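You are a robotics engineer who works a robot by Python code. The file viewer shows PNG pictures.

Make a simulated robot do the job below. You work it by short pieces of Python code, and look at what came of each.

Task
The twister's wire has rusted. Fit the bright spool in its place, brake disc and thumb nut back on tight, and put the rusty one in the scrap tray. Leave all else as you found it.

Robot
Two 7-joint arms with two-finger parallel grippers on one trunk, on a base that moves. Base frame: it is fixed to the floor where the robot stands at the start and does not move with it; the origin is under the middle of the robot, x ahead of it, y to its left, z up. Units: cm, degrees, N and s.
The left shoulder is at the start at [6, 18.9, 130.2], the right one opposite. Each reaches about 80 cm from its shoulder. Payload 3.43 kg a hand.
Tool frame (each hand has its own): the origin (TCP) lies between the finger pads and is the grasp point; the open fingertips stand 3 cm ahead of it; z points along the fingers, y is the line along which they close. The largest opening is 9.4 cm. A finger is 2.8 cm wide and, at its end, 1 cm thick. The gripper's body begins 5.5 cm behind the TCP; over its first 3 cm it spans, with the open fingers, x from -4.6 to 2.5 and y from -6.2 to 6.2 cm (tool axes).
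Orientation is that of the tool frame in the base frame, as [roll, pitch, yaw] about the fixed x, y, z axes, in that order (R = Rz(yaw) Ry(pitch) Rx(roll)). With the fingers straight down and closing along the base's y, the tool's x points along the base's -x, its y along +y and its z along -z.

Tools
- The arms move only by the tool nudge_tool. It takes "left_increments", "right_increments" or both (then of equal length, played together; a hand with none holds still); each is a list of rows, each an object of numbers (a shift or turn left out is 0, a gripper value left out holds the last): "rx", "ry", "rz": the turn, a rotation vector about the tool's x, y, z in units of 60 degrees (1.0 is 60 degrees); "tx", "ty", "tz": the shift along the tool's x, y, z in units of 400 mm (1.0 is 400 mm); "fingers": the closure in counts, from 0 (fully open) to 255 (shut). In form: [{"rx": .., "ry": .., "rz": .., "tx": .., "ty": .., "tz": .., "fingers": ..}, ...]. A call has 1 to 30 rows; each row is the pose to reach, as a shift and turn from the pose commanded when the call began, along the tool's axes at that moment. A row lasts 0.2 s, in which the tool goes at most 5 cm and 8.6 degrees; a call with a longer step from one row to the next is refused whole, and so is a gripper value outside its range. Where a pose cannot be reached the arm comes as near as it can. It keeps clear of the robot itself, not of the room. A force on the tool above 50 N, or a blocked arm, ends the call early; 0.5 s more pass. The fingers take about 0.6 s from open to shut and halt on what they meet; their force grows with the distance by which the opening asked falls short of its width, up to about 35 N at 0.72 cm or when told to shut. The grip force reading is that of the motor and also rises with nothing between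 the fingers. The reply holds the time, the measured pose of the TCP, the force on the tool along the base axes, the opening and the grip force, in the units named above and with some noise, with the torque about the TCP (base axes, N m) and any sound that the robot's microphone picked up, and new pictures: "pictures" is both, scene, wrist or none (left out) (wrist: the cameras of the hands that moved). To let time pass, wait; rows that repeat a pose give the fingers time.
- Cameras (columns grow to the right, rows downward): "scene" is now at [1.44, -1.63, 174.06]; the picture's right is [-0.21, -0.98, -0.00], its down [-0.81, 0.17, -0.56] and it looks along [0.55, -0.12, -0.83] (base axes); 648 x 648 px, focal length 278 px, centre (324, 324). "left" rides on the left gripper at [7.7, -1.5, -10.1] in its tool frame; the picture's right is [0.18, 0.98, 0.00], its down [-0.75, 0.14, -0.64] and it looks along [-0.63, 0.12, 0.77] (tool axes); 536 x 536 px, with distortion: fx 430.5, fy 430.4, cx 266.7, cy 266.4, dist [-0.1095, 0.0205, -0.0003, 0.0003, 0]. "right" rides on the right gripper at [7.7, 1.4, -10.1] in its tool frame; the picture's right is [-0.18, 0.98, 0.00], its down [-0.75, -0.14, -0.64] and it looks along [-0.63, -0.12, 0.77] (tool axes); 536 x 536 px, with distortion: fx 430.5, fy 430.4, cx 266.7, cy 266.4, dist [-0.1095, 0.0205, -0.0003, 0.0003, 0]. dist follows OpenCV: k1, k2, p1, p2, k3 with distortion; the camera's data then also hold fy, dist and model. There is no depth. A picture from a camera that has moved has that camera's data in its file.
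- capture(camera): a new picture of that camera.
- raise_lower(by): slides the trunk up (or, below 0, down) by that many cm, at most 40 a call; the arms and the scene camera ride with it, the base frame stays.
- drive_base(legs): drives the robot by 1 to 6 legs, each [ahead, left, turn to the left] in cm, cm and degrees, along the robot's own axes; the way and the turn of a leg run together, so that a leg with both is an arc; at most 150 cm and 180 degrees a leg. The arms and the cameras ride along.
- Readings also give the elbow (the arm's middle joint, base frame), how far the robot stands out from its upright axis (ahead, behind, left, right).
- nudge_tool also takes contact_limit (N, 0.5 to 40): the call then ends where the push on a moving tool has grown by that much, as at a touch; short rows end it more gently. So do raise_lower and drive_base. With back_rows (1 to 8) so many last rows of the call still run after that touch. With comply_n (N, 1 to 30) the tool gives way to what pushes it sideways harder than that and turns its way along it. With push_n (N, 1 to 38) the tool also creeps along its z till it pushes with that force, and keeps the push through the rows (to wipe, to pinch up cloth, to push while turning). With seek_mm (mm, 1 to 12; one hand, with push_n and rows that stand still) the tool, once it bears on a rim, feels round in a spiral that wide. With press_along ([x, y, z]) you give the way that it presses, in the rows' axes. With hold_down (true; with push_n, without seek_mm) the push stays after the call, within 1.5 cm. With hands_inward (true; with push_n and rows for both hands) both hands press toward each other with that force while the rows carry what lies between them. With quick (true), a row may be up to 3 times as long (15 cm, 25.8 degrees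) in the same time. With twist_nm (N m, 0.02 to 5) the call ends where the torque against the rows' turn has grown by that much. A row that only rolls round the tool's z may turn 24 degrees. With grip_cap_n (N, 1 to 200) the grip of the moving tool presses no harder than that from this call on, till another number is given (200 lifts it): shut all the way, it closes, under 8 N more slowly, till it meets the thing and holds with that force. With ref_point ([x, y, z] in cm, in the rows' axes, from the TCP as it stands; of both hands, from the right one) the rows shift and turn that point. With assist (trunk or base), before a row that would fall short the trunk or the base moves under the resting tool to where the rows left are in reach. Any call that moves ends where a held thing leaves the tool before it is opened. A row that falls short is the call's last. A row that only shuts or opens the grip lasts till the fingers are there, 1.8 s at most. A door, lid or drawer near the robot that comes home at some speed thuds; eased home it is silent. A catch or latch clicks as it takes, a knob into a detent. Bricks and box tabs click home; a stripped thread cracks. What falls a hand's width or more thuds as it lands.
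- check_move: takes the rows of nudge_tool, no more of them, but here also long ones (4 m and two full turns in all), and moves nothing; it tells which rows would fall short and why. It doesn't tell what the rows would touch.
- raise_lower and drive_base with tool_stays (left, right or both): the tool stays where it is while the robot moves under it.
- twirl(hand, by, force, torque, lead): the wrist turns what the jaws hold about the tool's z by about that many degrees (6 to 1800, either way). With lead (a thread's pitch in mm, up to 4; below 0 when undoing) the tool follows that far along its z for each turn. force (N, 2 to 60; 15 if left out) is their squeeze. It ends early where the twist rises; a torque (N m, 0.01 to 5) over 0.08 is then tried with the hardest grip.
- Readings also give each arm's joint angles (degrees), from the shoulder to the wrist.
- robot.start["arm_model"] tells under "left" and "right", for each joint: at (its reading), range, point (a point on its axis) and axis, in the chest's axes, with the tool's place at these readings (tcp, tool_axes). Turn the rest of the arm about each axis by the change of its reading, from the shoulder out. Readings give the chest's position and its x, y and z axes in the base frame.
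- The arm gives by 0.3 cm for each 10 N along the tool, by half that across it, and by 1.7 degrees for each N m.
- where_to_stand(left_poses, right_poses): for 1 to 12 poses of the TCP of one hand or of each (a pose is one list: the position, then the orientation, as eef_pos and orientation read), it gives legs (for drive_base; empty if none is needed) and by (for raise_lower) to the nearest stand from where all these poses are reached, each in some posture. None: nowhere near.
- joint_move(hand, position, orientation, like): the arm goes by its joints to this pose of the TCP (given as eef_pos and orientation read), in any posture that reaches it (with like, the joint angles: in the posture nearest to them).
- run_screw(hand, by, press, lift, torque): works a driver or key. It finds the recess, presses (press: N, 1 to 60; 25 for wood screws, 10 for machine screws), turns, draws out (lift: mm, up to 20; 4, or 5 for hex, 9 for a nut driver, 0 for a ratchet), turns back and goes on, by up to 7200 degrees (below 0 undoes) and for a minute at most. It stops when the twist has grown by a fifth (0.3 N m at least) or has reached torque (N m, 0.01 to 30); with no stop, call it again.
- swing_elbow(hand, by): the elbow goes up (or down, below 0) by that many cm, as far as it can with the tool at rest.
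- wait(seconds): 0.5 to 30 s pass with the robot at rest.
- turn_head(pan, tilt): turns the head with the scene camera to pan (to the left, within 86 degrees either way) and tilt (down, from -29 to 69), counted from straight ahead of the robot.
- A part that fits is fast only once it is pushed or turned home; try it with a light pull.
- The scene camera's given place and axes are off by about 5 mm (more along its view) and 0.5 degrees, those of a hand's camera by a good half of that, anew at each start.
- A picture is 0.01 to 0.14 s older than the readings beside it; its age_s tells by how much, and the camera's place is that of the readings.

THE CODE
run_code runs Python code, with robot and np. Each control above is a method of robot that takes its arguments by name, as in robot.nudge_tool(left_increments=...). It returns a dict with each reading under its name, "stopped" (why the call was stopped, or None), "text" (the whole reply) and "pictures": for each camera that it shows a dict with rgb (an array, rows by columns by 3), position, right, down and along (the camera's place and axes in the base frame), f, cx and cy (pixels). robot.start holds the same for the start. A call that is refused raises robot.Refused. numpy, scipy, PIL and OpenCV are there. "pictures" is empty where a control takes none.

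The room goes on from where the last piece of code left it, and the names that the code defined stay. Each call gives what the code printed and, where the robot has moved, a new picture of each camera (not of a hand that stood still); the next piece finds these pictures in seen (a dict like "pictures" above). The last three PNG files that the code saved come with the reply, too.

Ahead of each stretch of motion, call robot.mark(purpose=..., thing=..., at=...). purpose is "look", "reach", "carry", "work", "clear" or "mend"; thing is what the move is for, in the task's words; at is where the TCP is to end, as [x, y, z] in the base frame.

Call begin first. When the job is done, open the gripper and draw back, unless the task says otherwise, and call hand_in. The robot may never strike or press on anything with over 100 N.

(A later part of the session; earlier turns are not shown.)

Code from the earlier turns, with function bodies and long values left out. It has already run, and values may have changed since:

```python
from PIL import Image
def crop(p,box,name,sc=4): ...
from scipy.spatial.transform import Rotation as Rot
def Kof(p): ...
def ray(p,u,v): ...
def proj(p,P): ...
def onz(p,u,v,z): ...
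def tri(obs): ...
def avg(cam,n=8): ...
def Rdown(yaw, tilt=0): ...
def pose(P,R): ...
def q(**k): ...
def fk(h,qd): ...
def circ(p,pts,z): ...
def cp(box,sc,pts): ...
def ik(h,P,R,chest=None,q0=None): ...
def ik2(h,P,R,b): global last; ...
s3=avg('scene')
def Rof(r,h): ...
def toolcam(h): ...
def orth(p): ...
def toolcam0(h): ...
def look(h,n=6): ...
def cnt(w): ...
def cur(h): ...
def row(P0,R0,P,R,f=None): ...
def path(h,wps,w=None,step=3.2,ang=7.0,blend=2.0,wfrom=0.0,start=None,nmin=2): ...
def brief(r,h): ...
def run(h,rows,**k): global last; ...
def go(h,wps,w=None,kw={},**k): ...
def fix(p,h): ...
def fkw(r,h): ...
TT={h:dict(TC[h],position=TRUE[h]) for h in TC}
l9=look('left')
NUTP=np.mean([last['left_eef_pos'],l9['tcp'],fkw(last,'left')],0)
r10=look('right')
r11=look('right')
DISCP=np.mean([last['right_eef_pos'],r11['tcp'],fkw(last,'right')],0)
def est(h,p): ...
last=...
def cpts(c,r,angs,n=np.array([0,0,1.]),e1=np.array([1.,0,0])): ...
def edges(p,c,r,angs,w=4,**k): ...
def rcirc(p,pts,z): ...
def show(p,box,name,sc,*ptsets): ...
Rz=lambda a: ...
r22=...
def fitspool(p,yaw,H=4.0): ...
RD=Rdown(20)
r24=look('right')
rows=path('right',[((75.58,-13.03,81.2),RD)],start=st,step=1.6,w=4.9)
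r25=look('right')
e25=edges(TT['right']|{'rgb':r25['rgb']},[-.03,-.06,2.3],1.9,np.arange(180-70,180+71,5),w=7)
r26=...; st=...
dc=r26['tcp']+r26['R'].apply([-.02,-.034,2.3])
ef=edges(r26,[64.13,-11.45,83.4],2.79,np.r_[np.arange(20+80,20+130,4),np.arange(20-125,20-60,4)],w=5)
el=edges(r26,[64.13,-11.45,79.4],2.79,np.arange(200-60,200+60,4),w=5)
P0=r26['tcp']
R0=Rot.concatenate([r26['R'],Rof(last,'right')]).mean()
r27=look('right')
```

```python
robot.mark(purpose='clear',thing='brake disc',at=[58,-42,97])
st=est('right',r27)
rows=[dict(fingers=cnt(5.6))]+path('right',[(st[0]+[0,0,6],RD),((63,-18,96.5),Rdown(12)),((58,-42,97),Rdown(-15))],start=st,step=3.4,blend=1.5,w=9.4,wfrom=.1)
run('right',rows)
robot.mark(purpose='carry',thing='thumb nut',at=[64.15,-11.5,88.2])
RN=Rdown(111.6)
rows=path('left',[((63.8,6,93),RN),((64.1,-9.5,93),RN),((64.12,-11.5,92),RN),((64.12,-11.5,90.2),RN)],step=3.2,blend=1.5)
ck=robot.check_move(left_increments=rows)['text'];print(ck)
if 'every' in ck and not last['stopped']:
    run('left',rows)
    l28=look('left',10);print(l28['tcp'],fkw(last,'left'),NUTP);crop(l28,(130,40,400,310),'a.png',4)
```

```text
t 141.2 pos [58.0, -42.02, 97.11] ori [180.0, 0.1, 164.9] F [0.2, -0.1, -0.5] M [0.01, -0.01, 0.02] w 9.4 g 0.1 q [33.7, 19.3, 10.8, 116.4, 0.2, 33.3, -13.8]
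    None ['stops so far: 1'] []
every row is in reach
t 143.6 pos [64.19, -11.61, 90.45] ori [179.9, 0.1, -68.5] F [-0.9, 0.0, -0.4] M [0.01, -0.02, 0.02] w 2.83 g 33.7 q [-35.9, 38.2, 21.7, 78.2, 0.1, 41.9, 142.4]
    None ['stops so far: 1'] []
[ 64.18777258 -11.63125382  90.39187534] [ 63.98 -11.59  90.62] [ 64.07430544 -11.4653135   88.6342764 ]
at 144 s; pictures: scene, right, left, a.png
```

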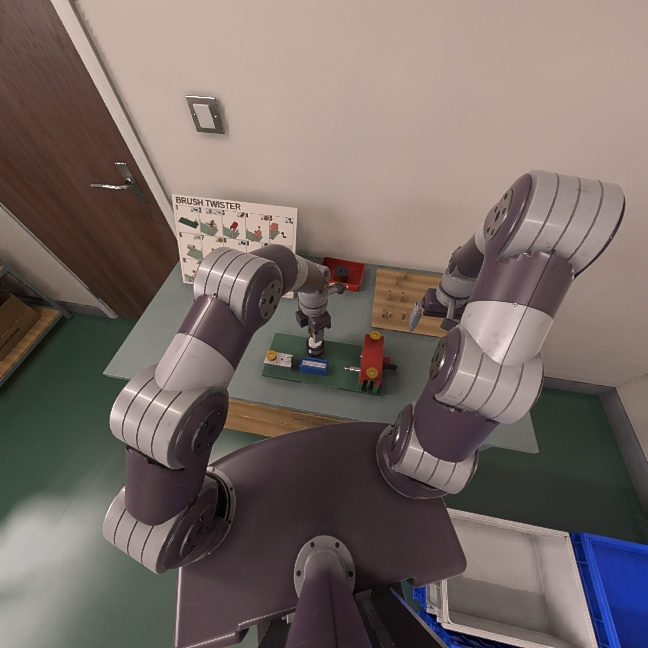

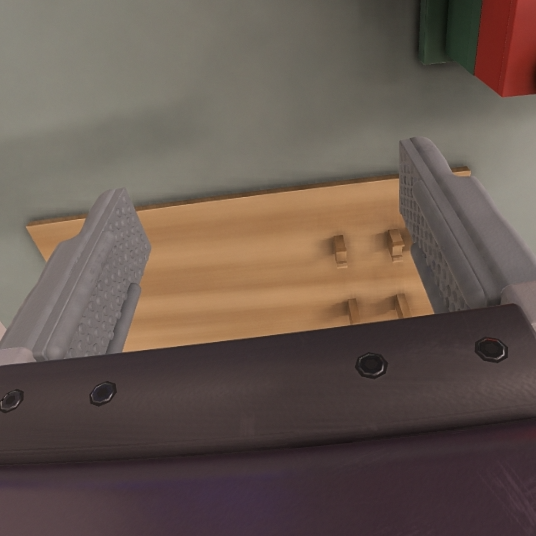

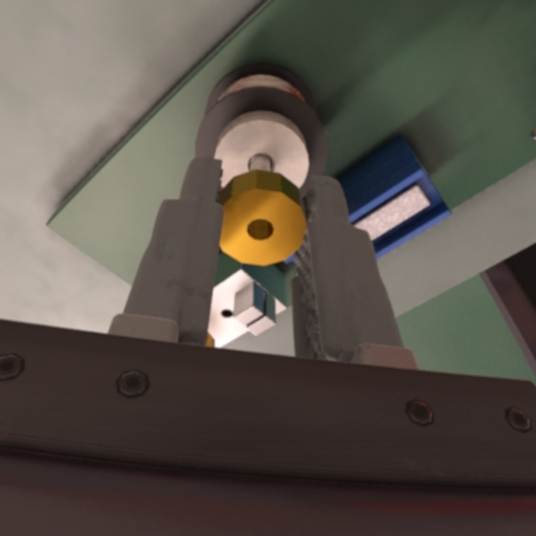

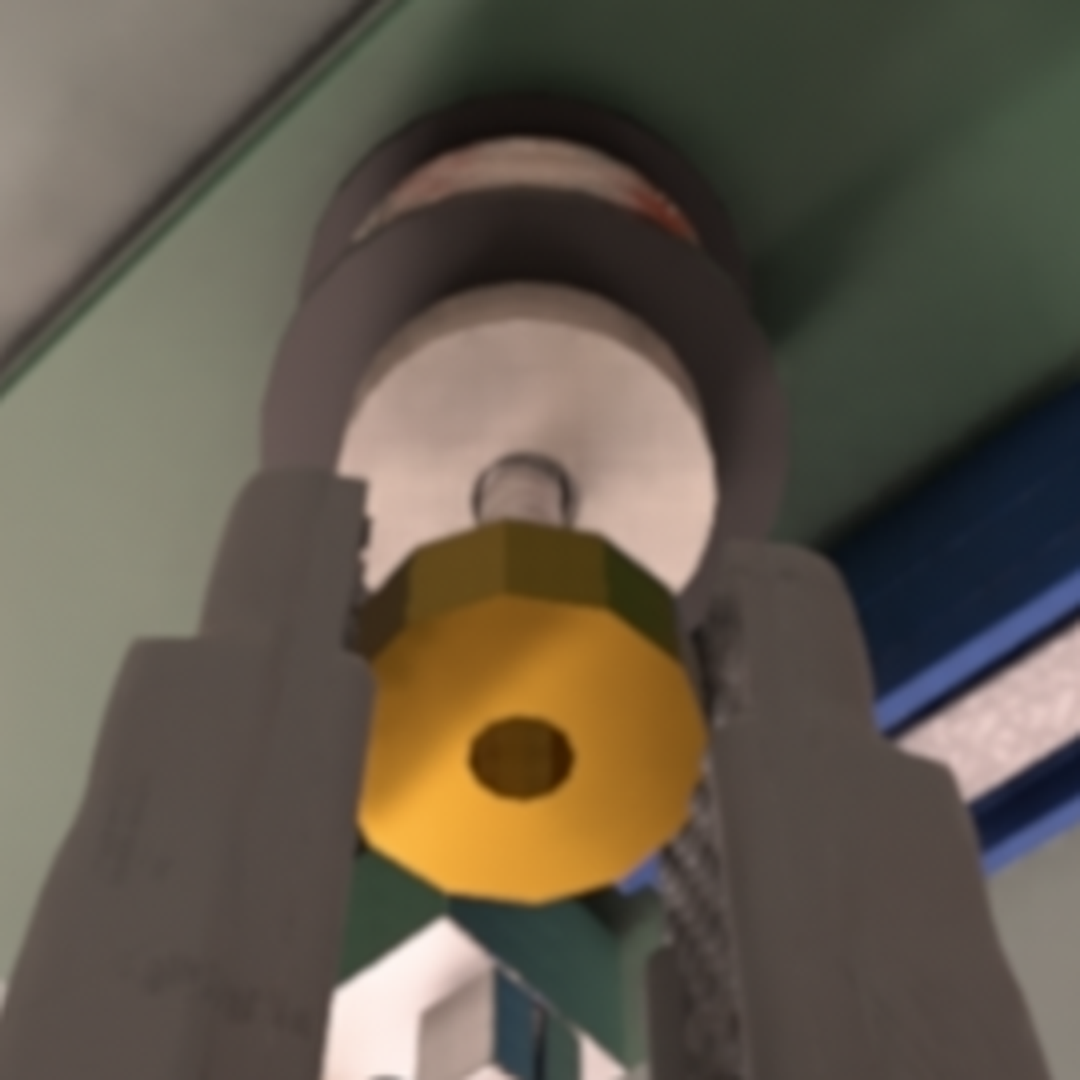

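```python
B4=(130,40)
d28=cp(B4,4,[(340,460),(375,385),(440,335),(525,317),(610,337),(680,395),(718,490),(705,555),(682,592)])
h28=cp(B4,4,[(473,500),(487,466),(523,452),(560,466),(575,500)])
d9=cp((130,80),4,[(345,305),(410,243),(530,213),(640,243),(710,310),(733,375),(715,455),(700,490)])
for z in (84.0,84.2,84.4):
    print(z,'now',circ(l28,d28,z),circ(l28,h28,z)[0],'then',circ(l9,d9,z))
nt=np.array([-.07,-.01,1.42+1.8])
print('nut bottom now',l28['tcp']+l28['R'].apply(nt),'then',l9['tcp']+l9['R'].apply(nt))
for nm,a,b,z in (('plate',(47,223.5),(37,236),79.3),('blue',(452,211.5),(469,231),83.2),('slide',cp(B4,4,[(444,915)])[0],cp((130,80),4,[(448,827)])[0],82.4)):
    print(nm,onz(l28,*a,z).round(2),onz(l9,*b,z).round(2))
```

```text
84.0 now (array([ 64.012, -11.345,   1.956]), np.float64(0.03)) [ 64.052 -11.365   0.523] then (array([ 64.012, -11.389,   1.904]), np.float64(0.035))
84.2 now (array([ 64.063, -11.432,   1.932]), np.float64(0.03)) [ 64.103 -11.452   0.517] then (array([ 64.068, -11.487,   1.878]), np.float64(0.034))
84.4 now (array([ 64.114, -11.519,   1.908]), np.float64(0.029)) [ 64.154 -11.538   0.51 ] then (array([ 64.124, -11.584,   1.851]), np.float64(0.034))
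nut bottom now [ 64.16761965 -11.55912114  87.17196995] then [ 64.0365433  -11.36756405  85.35391845]
plate [71.77  0.63 79.3 ] [71.66  0.54 79.3 ]
blue [ 54.93 -13.83  83.2 ] [ 54.83 -13.82  83.2 ]
slide [61.34 -4.86 82.4 ] [61.25 -4.96 82.4 ]
at 144 s; pictures: none, as the robot has not moved
```

```python
P0=l28['tcp'];R0=Rot.concatenate([l28['R'],Rof(last,'left')]).mean()
robot.mark(purpose='carry',thing='thumb nut',at=[64.13,-11.47,88.0])
run('left',[row(P0,R0,P0+[-.06,.16,-d],RN) for d in (.5,.9,1.15,1.4,1.7,2.0,2.25,2.5,2.75,3.0,3.2)],contact_limit=5)
l29=look('left',10);print(l29['tcp'],fkw(last,'left'));crop(l29,(130,80,400,350),'a.png',4)
```

```text
t 145.8 pos [64.18, -11.46, 88.05] ori [-179.9, -0.2, -68.4] F [1.5, -1.2, -0.5] M [-0.06, 0.04, -0.04] w 2.83 g 33.9 q [-35.8, 40.2, 23.1, 77.9, 0.0, 38.5, 142.3]
    stopped in row 9 (left hand): the force on the tool changed by as much as was asked; the commanded pose now lies on the row's line, as far along as the tool got ['stops so far: 1', "stopped in row 9 (left hand): the force on the tool changed by as much as was asked; the commanded pose now lies on the row's line, as far along as the tool got"] []
[ 64.05923397 -11.51287283  88.0373205 ] [ 63.87 -11.42  88.24]
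at 146 s; pictures: scene, left, a.png
```

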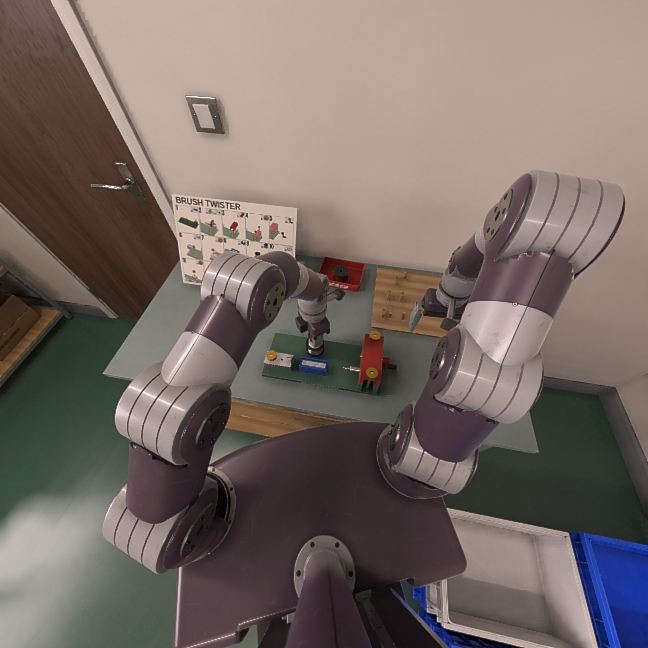

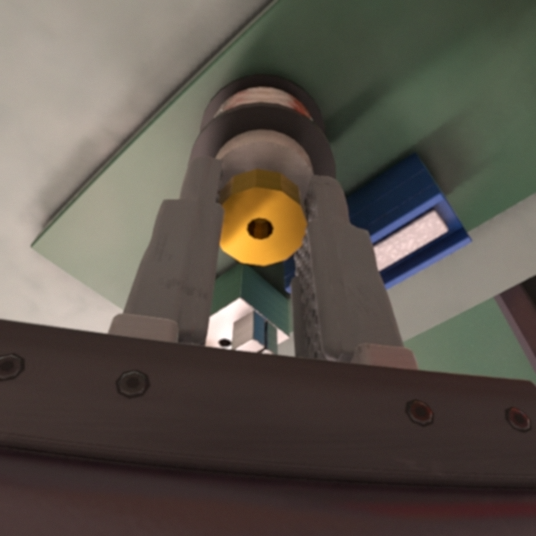

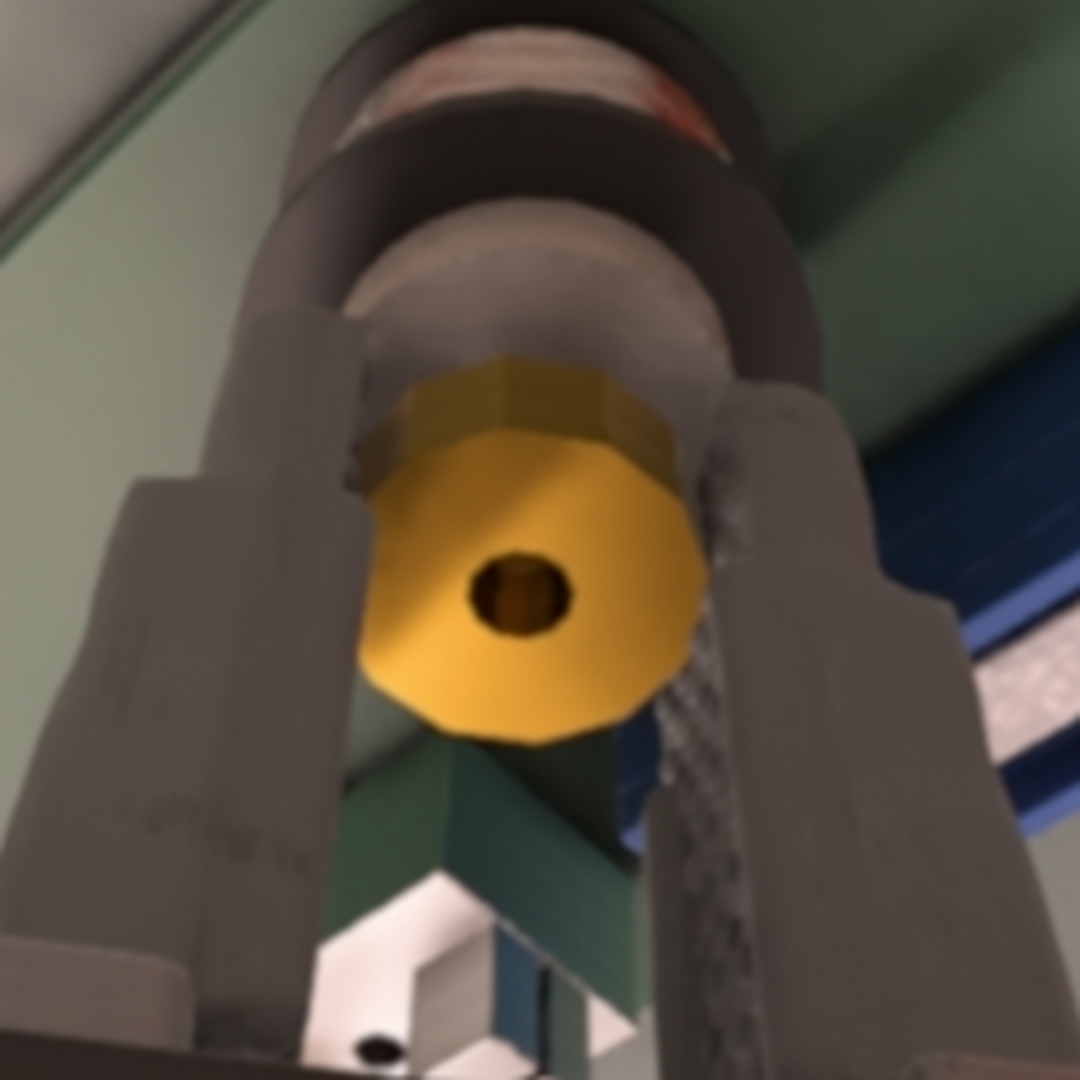

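```python
s29=avg('scene')
robot.mark(purpose='work',thing='thumb nut',at=[64.13,-11.47,87.45])
run('left',[dict(rz=a/60) for a in (4,12,26,44,64,84,104,124,140,150)],push_n=4,twist_nm=0.25)
l30=look('left');print(l30['tcp'],fkw(last,'left'))
if not last['stopped']:
    last=robot.twirl(hand='left',by=1800,force=15,lead=1.25);brief(last,'left')
l31=look('left',10);print(l31['tcp'],fkw(last,'left'));crop(l31,(130,80,400,350),'a.png',4)
```

```text
t 148.3 pos [64.11, -11.64, 88.02] ori [-179.7, 0.3, 142.0] F [1.2, -6.0, 3.7] M [-0.02, 0.05, 0.04] w 2.83 g 34.2 q [-35.6, 40.1, 23.6, 77.3, 0.6, 38.6, -7.9]
    None ['stops so far: 1'] []
[ 64.10034869 -11.56808365  87.86886391] [ 64.07 -11.56  88.22]
t 212.1 pos [64.14, -11.48, 87.56] ori [179.9, 0.1, -90.7] F [0.2, -0.3, -0.9] M [0.02, 0.0, 0.03] w 4.43 g 0.0 q [-35.8, 39.3, 27.1, 74.3, 0.0, 39.4, 120.1]
    it turns too hard, or the strokes slip, at about 0.53 N m ['stops so far: 1', 'fingers rolled: 1311.0', 'strokes: 12', 'stopped: it turns too hard, or the strokes slip, at about 0.53 N m'] []
[ 64.04440145 -11.5141399   87.53602187] [ 63.89 -11.34  87.53]
at 212 s; pictures: scene, left, a.png
```

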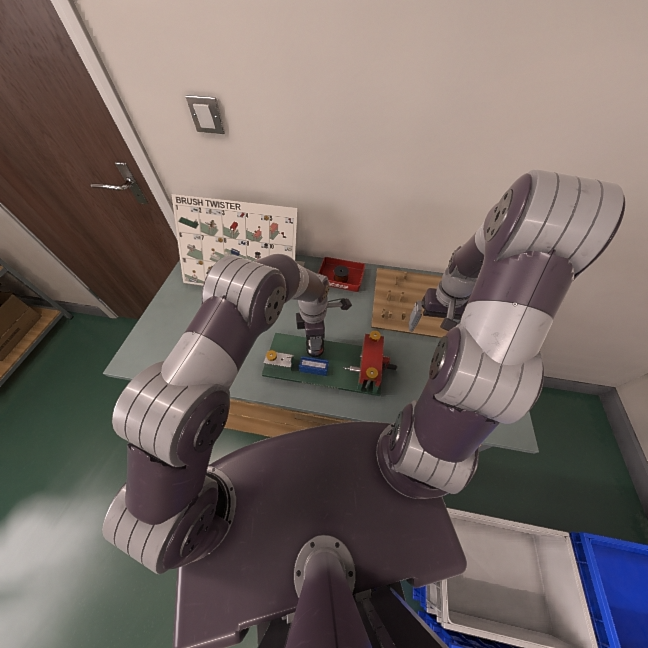

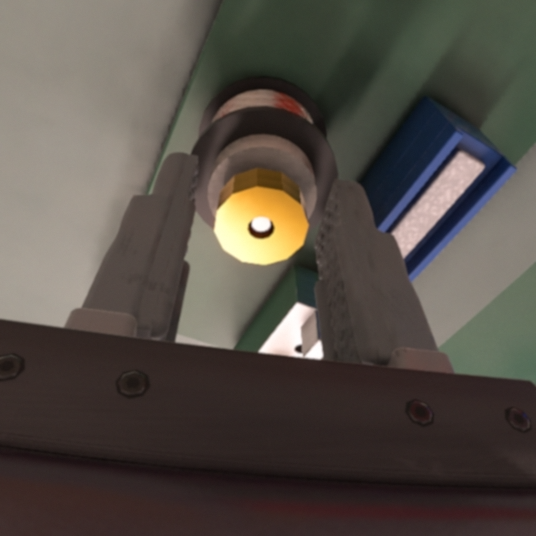

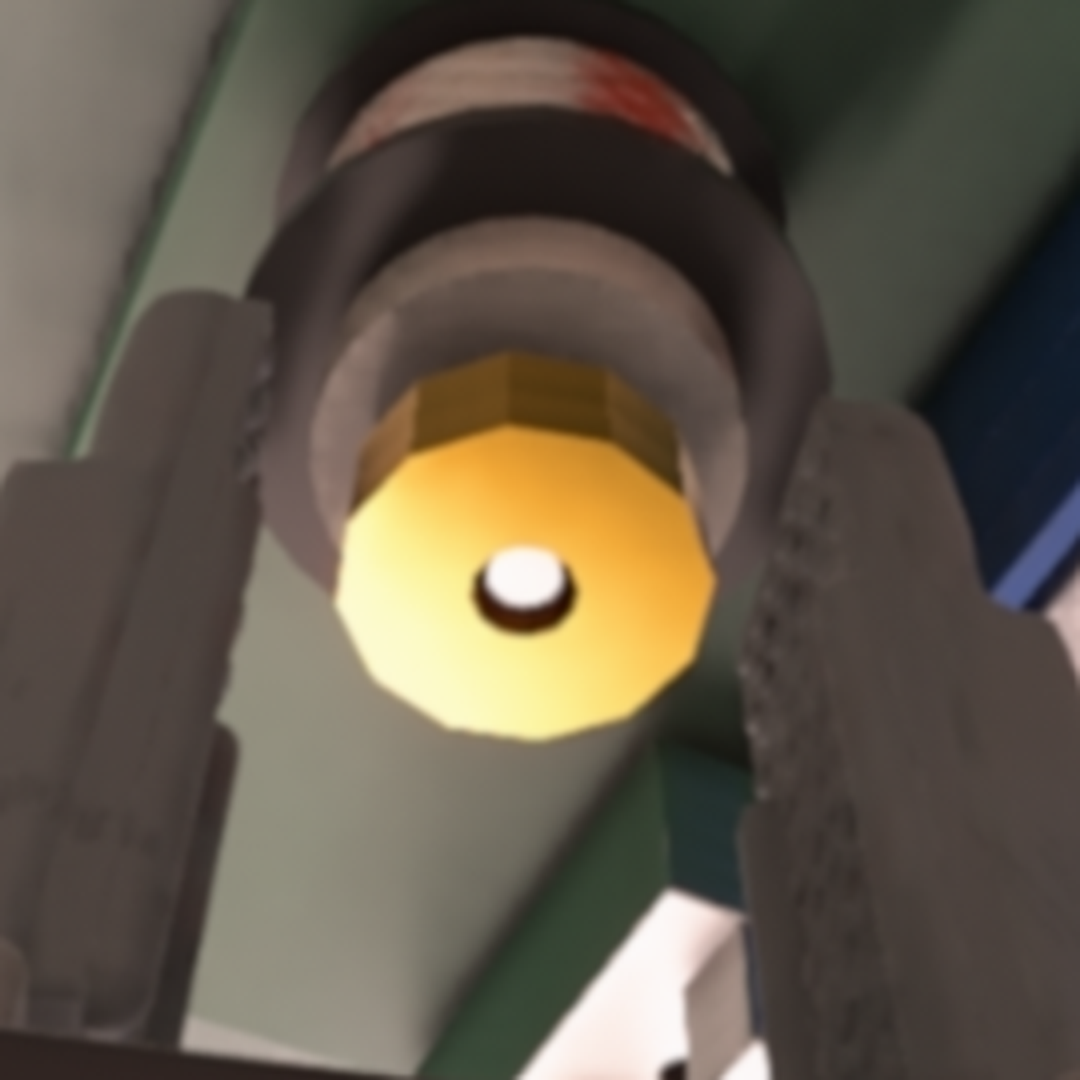

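```python
nut31=cp((130,80),4,[(334,605),(349,518),(412,452),(510,424),(612,439),(688,499),(717,584),(693,664),(626,718),(535,741),(445,727),(372,680)])
print('now',circ(TT['left'],nut31,1.5),circ(l31,nut31,86.0))
robot.mark(purpose='work',thing='thumb nut',at=[64.1,-11.48,87.5])
run('left',[dict(fingers=255)]+[dict(rz=a/60) for a in np.arange(.5,8.1,.5)],twist_nm=0.6)
l32=look('left');crop(l32,(130,80,400,350),'a.png',4)
s32=avg('scene')
im=Image.new('RGB',(1200,1200))
for i,s in enumerate((s29,s32)): im.paste(Image.fromarray(s['rgb']).crop((252,325,402,400)).resize((1200,600),Image.LANCZOS),(0,600*i))
im.save('b.png')
```

```text
now (array([-0.048,  0.042,  1.531]), np.float64(0.013)) (array([ 63.998, -11.44 ,   1.537]), np.float64(0.013))
t 217.9 pos [64.12, -11.52, 87.57] ori [180.0, 0.1, -97.8] F [-1.2, -0.9, 2.0] M [0.0, 0.12, 0.52] w 2.82 g 35.2 q [-35.8, 39.3, 27.1, 74.2, -0.1, 39.4, 113.2]
    None ['stops so far: 1'] []
at 218 s; pictures: scene, left, a.png, b.png
```

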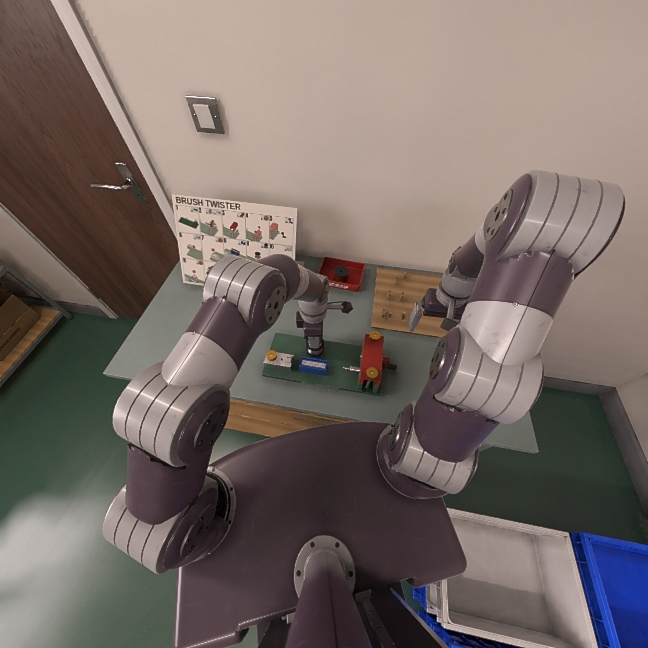

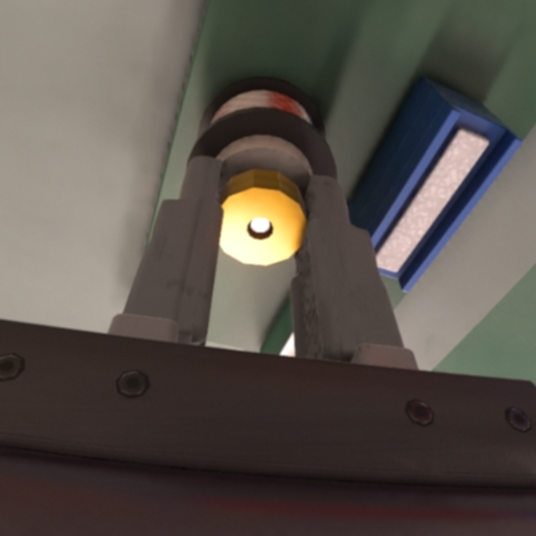

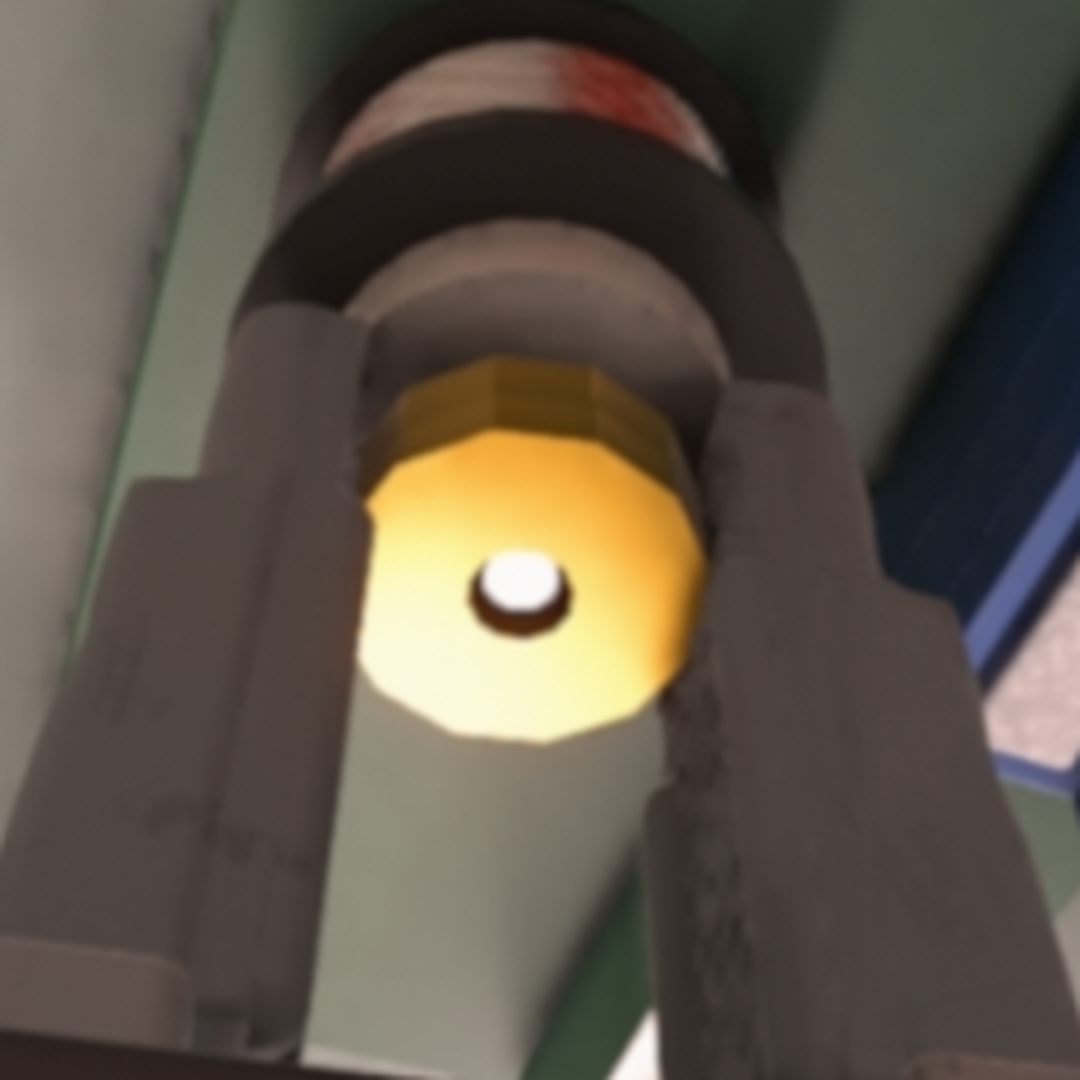

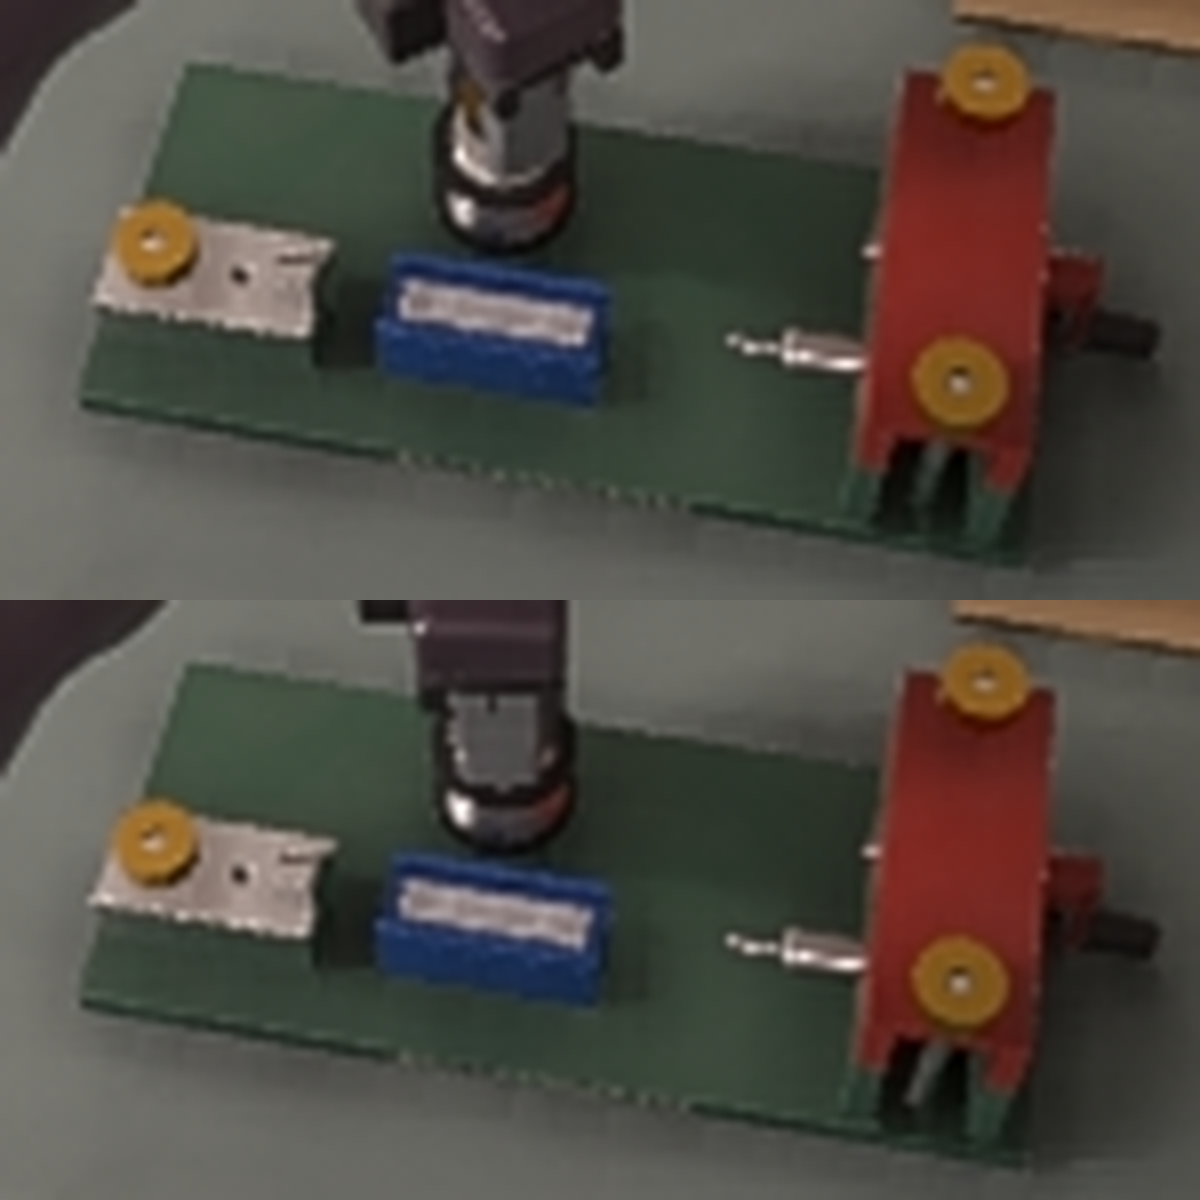

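```python
robot.mark(purpose='clear',thing='thumb nut',at=[56,10,98])
P0,R0=cur('left')
rows=[dict(fingers=cnt(5.5))]+path('left',[(P0+[0,0,6],R0),((61,-4,97),Rdown(68)),((56,10,98),Rdown(45))],step=3.2,blend=1.5,w=9.4,wfrom=.05)
run('left',rows)
s33=avg('scene');crop(s33,(245,245,415,405),'a.png',7)
im=Image.new('RGB',(1296,648));im.paste(Image.fromarray(s3['rgb']).crop((160,190,520,550)).resize((648,648),Image.LANCZOS),(0,0));im.paste(Image.fromarray(s33['rgb']).crop((160,190,520,550)).resize((648,648),Image.LANCZOS),(648,0));im.save('b.png')
print('tray rim expected',proj(s33,[[92.9,-14.9,81],[86.9,-29.8,81],[97.7,-34.2,81],[103.6,-19.4,81]]).round(1))
```

```text
t 221.0 pos [56.21, 10.21, 97.81] ori [-180.0, -0.2, -136.1] F [0.3, 0.1, -0.6] M [0.03, 0.0, 0.0] w 9.39 g 0.0 q [-8.2, 2.5, 32.9, 108.3, 0.3, 36.3, 46.9]
    None ['stops so far: 1'] []
tray rim expected [[316.5 277.7]
 [359.9 286.1]
 [365.7 263.9]
 [325.  256.6]]
at 221 s; pictures: scene, left, a.png, b.png
```

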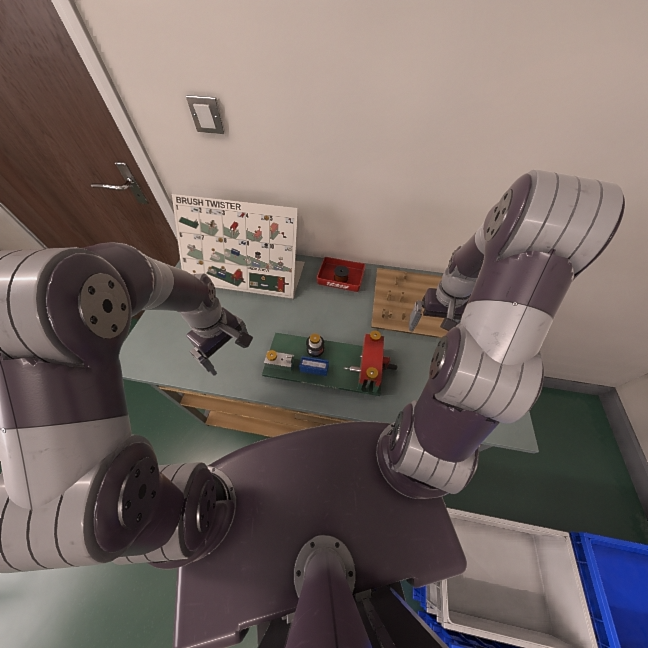

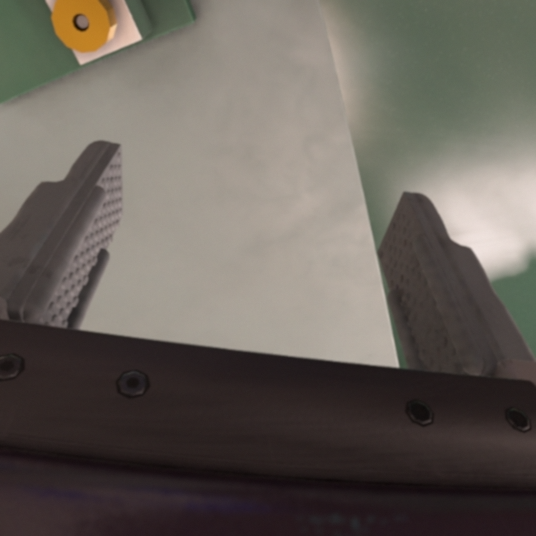

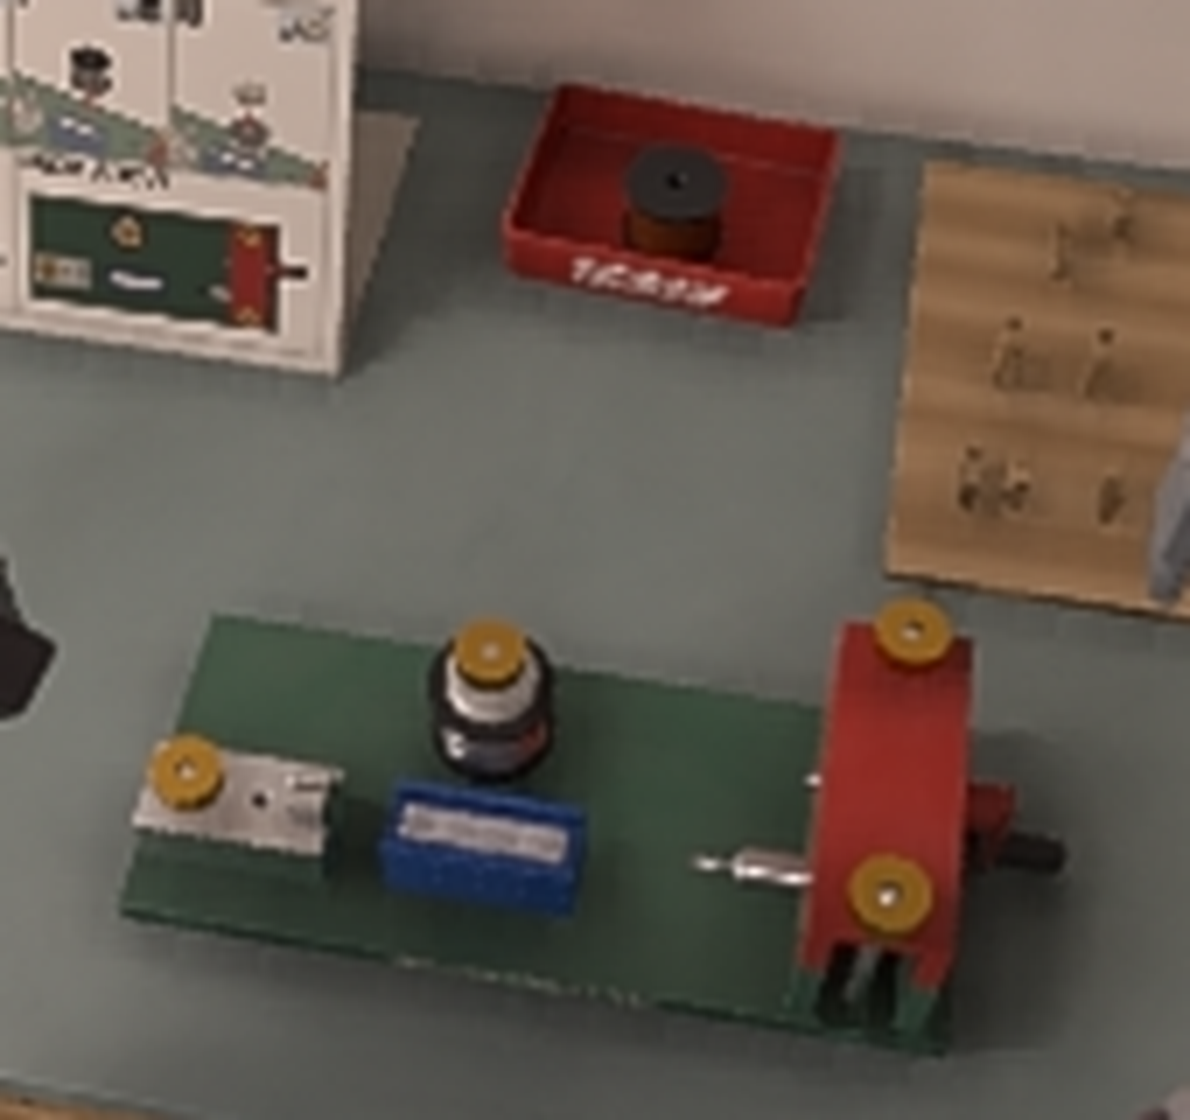

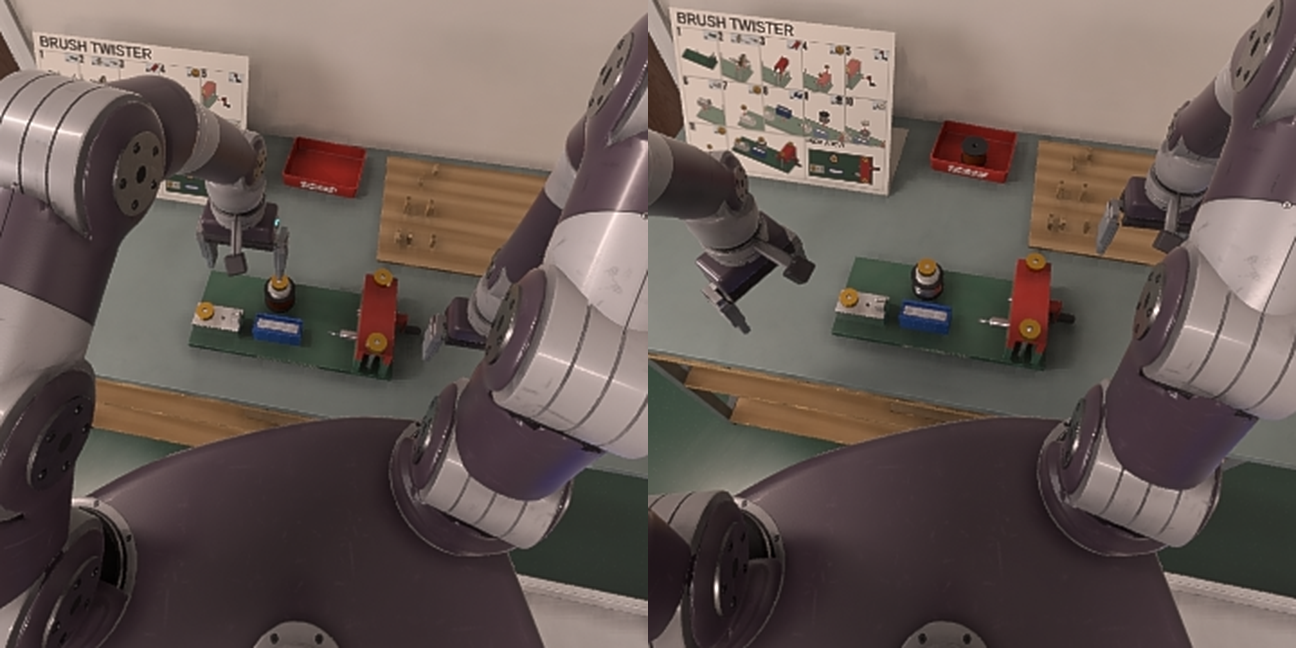

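Request:
hand_in()

```text
Handed in.
```

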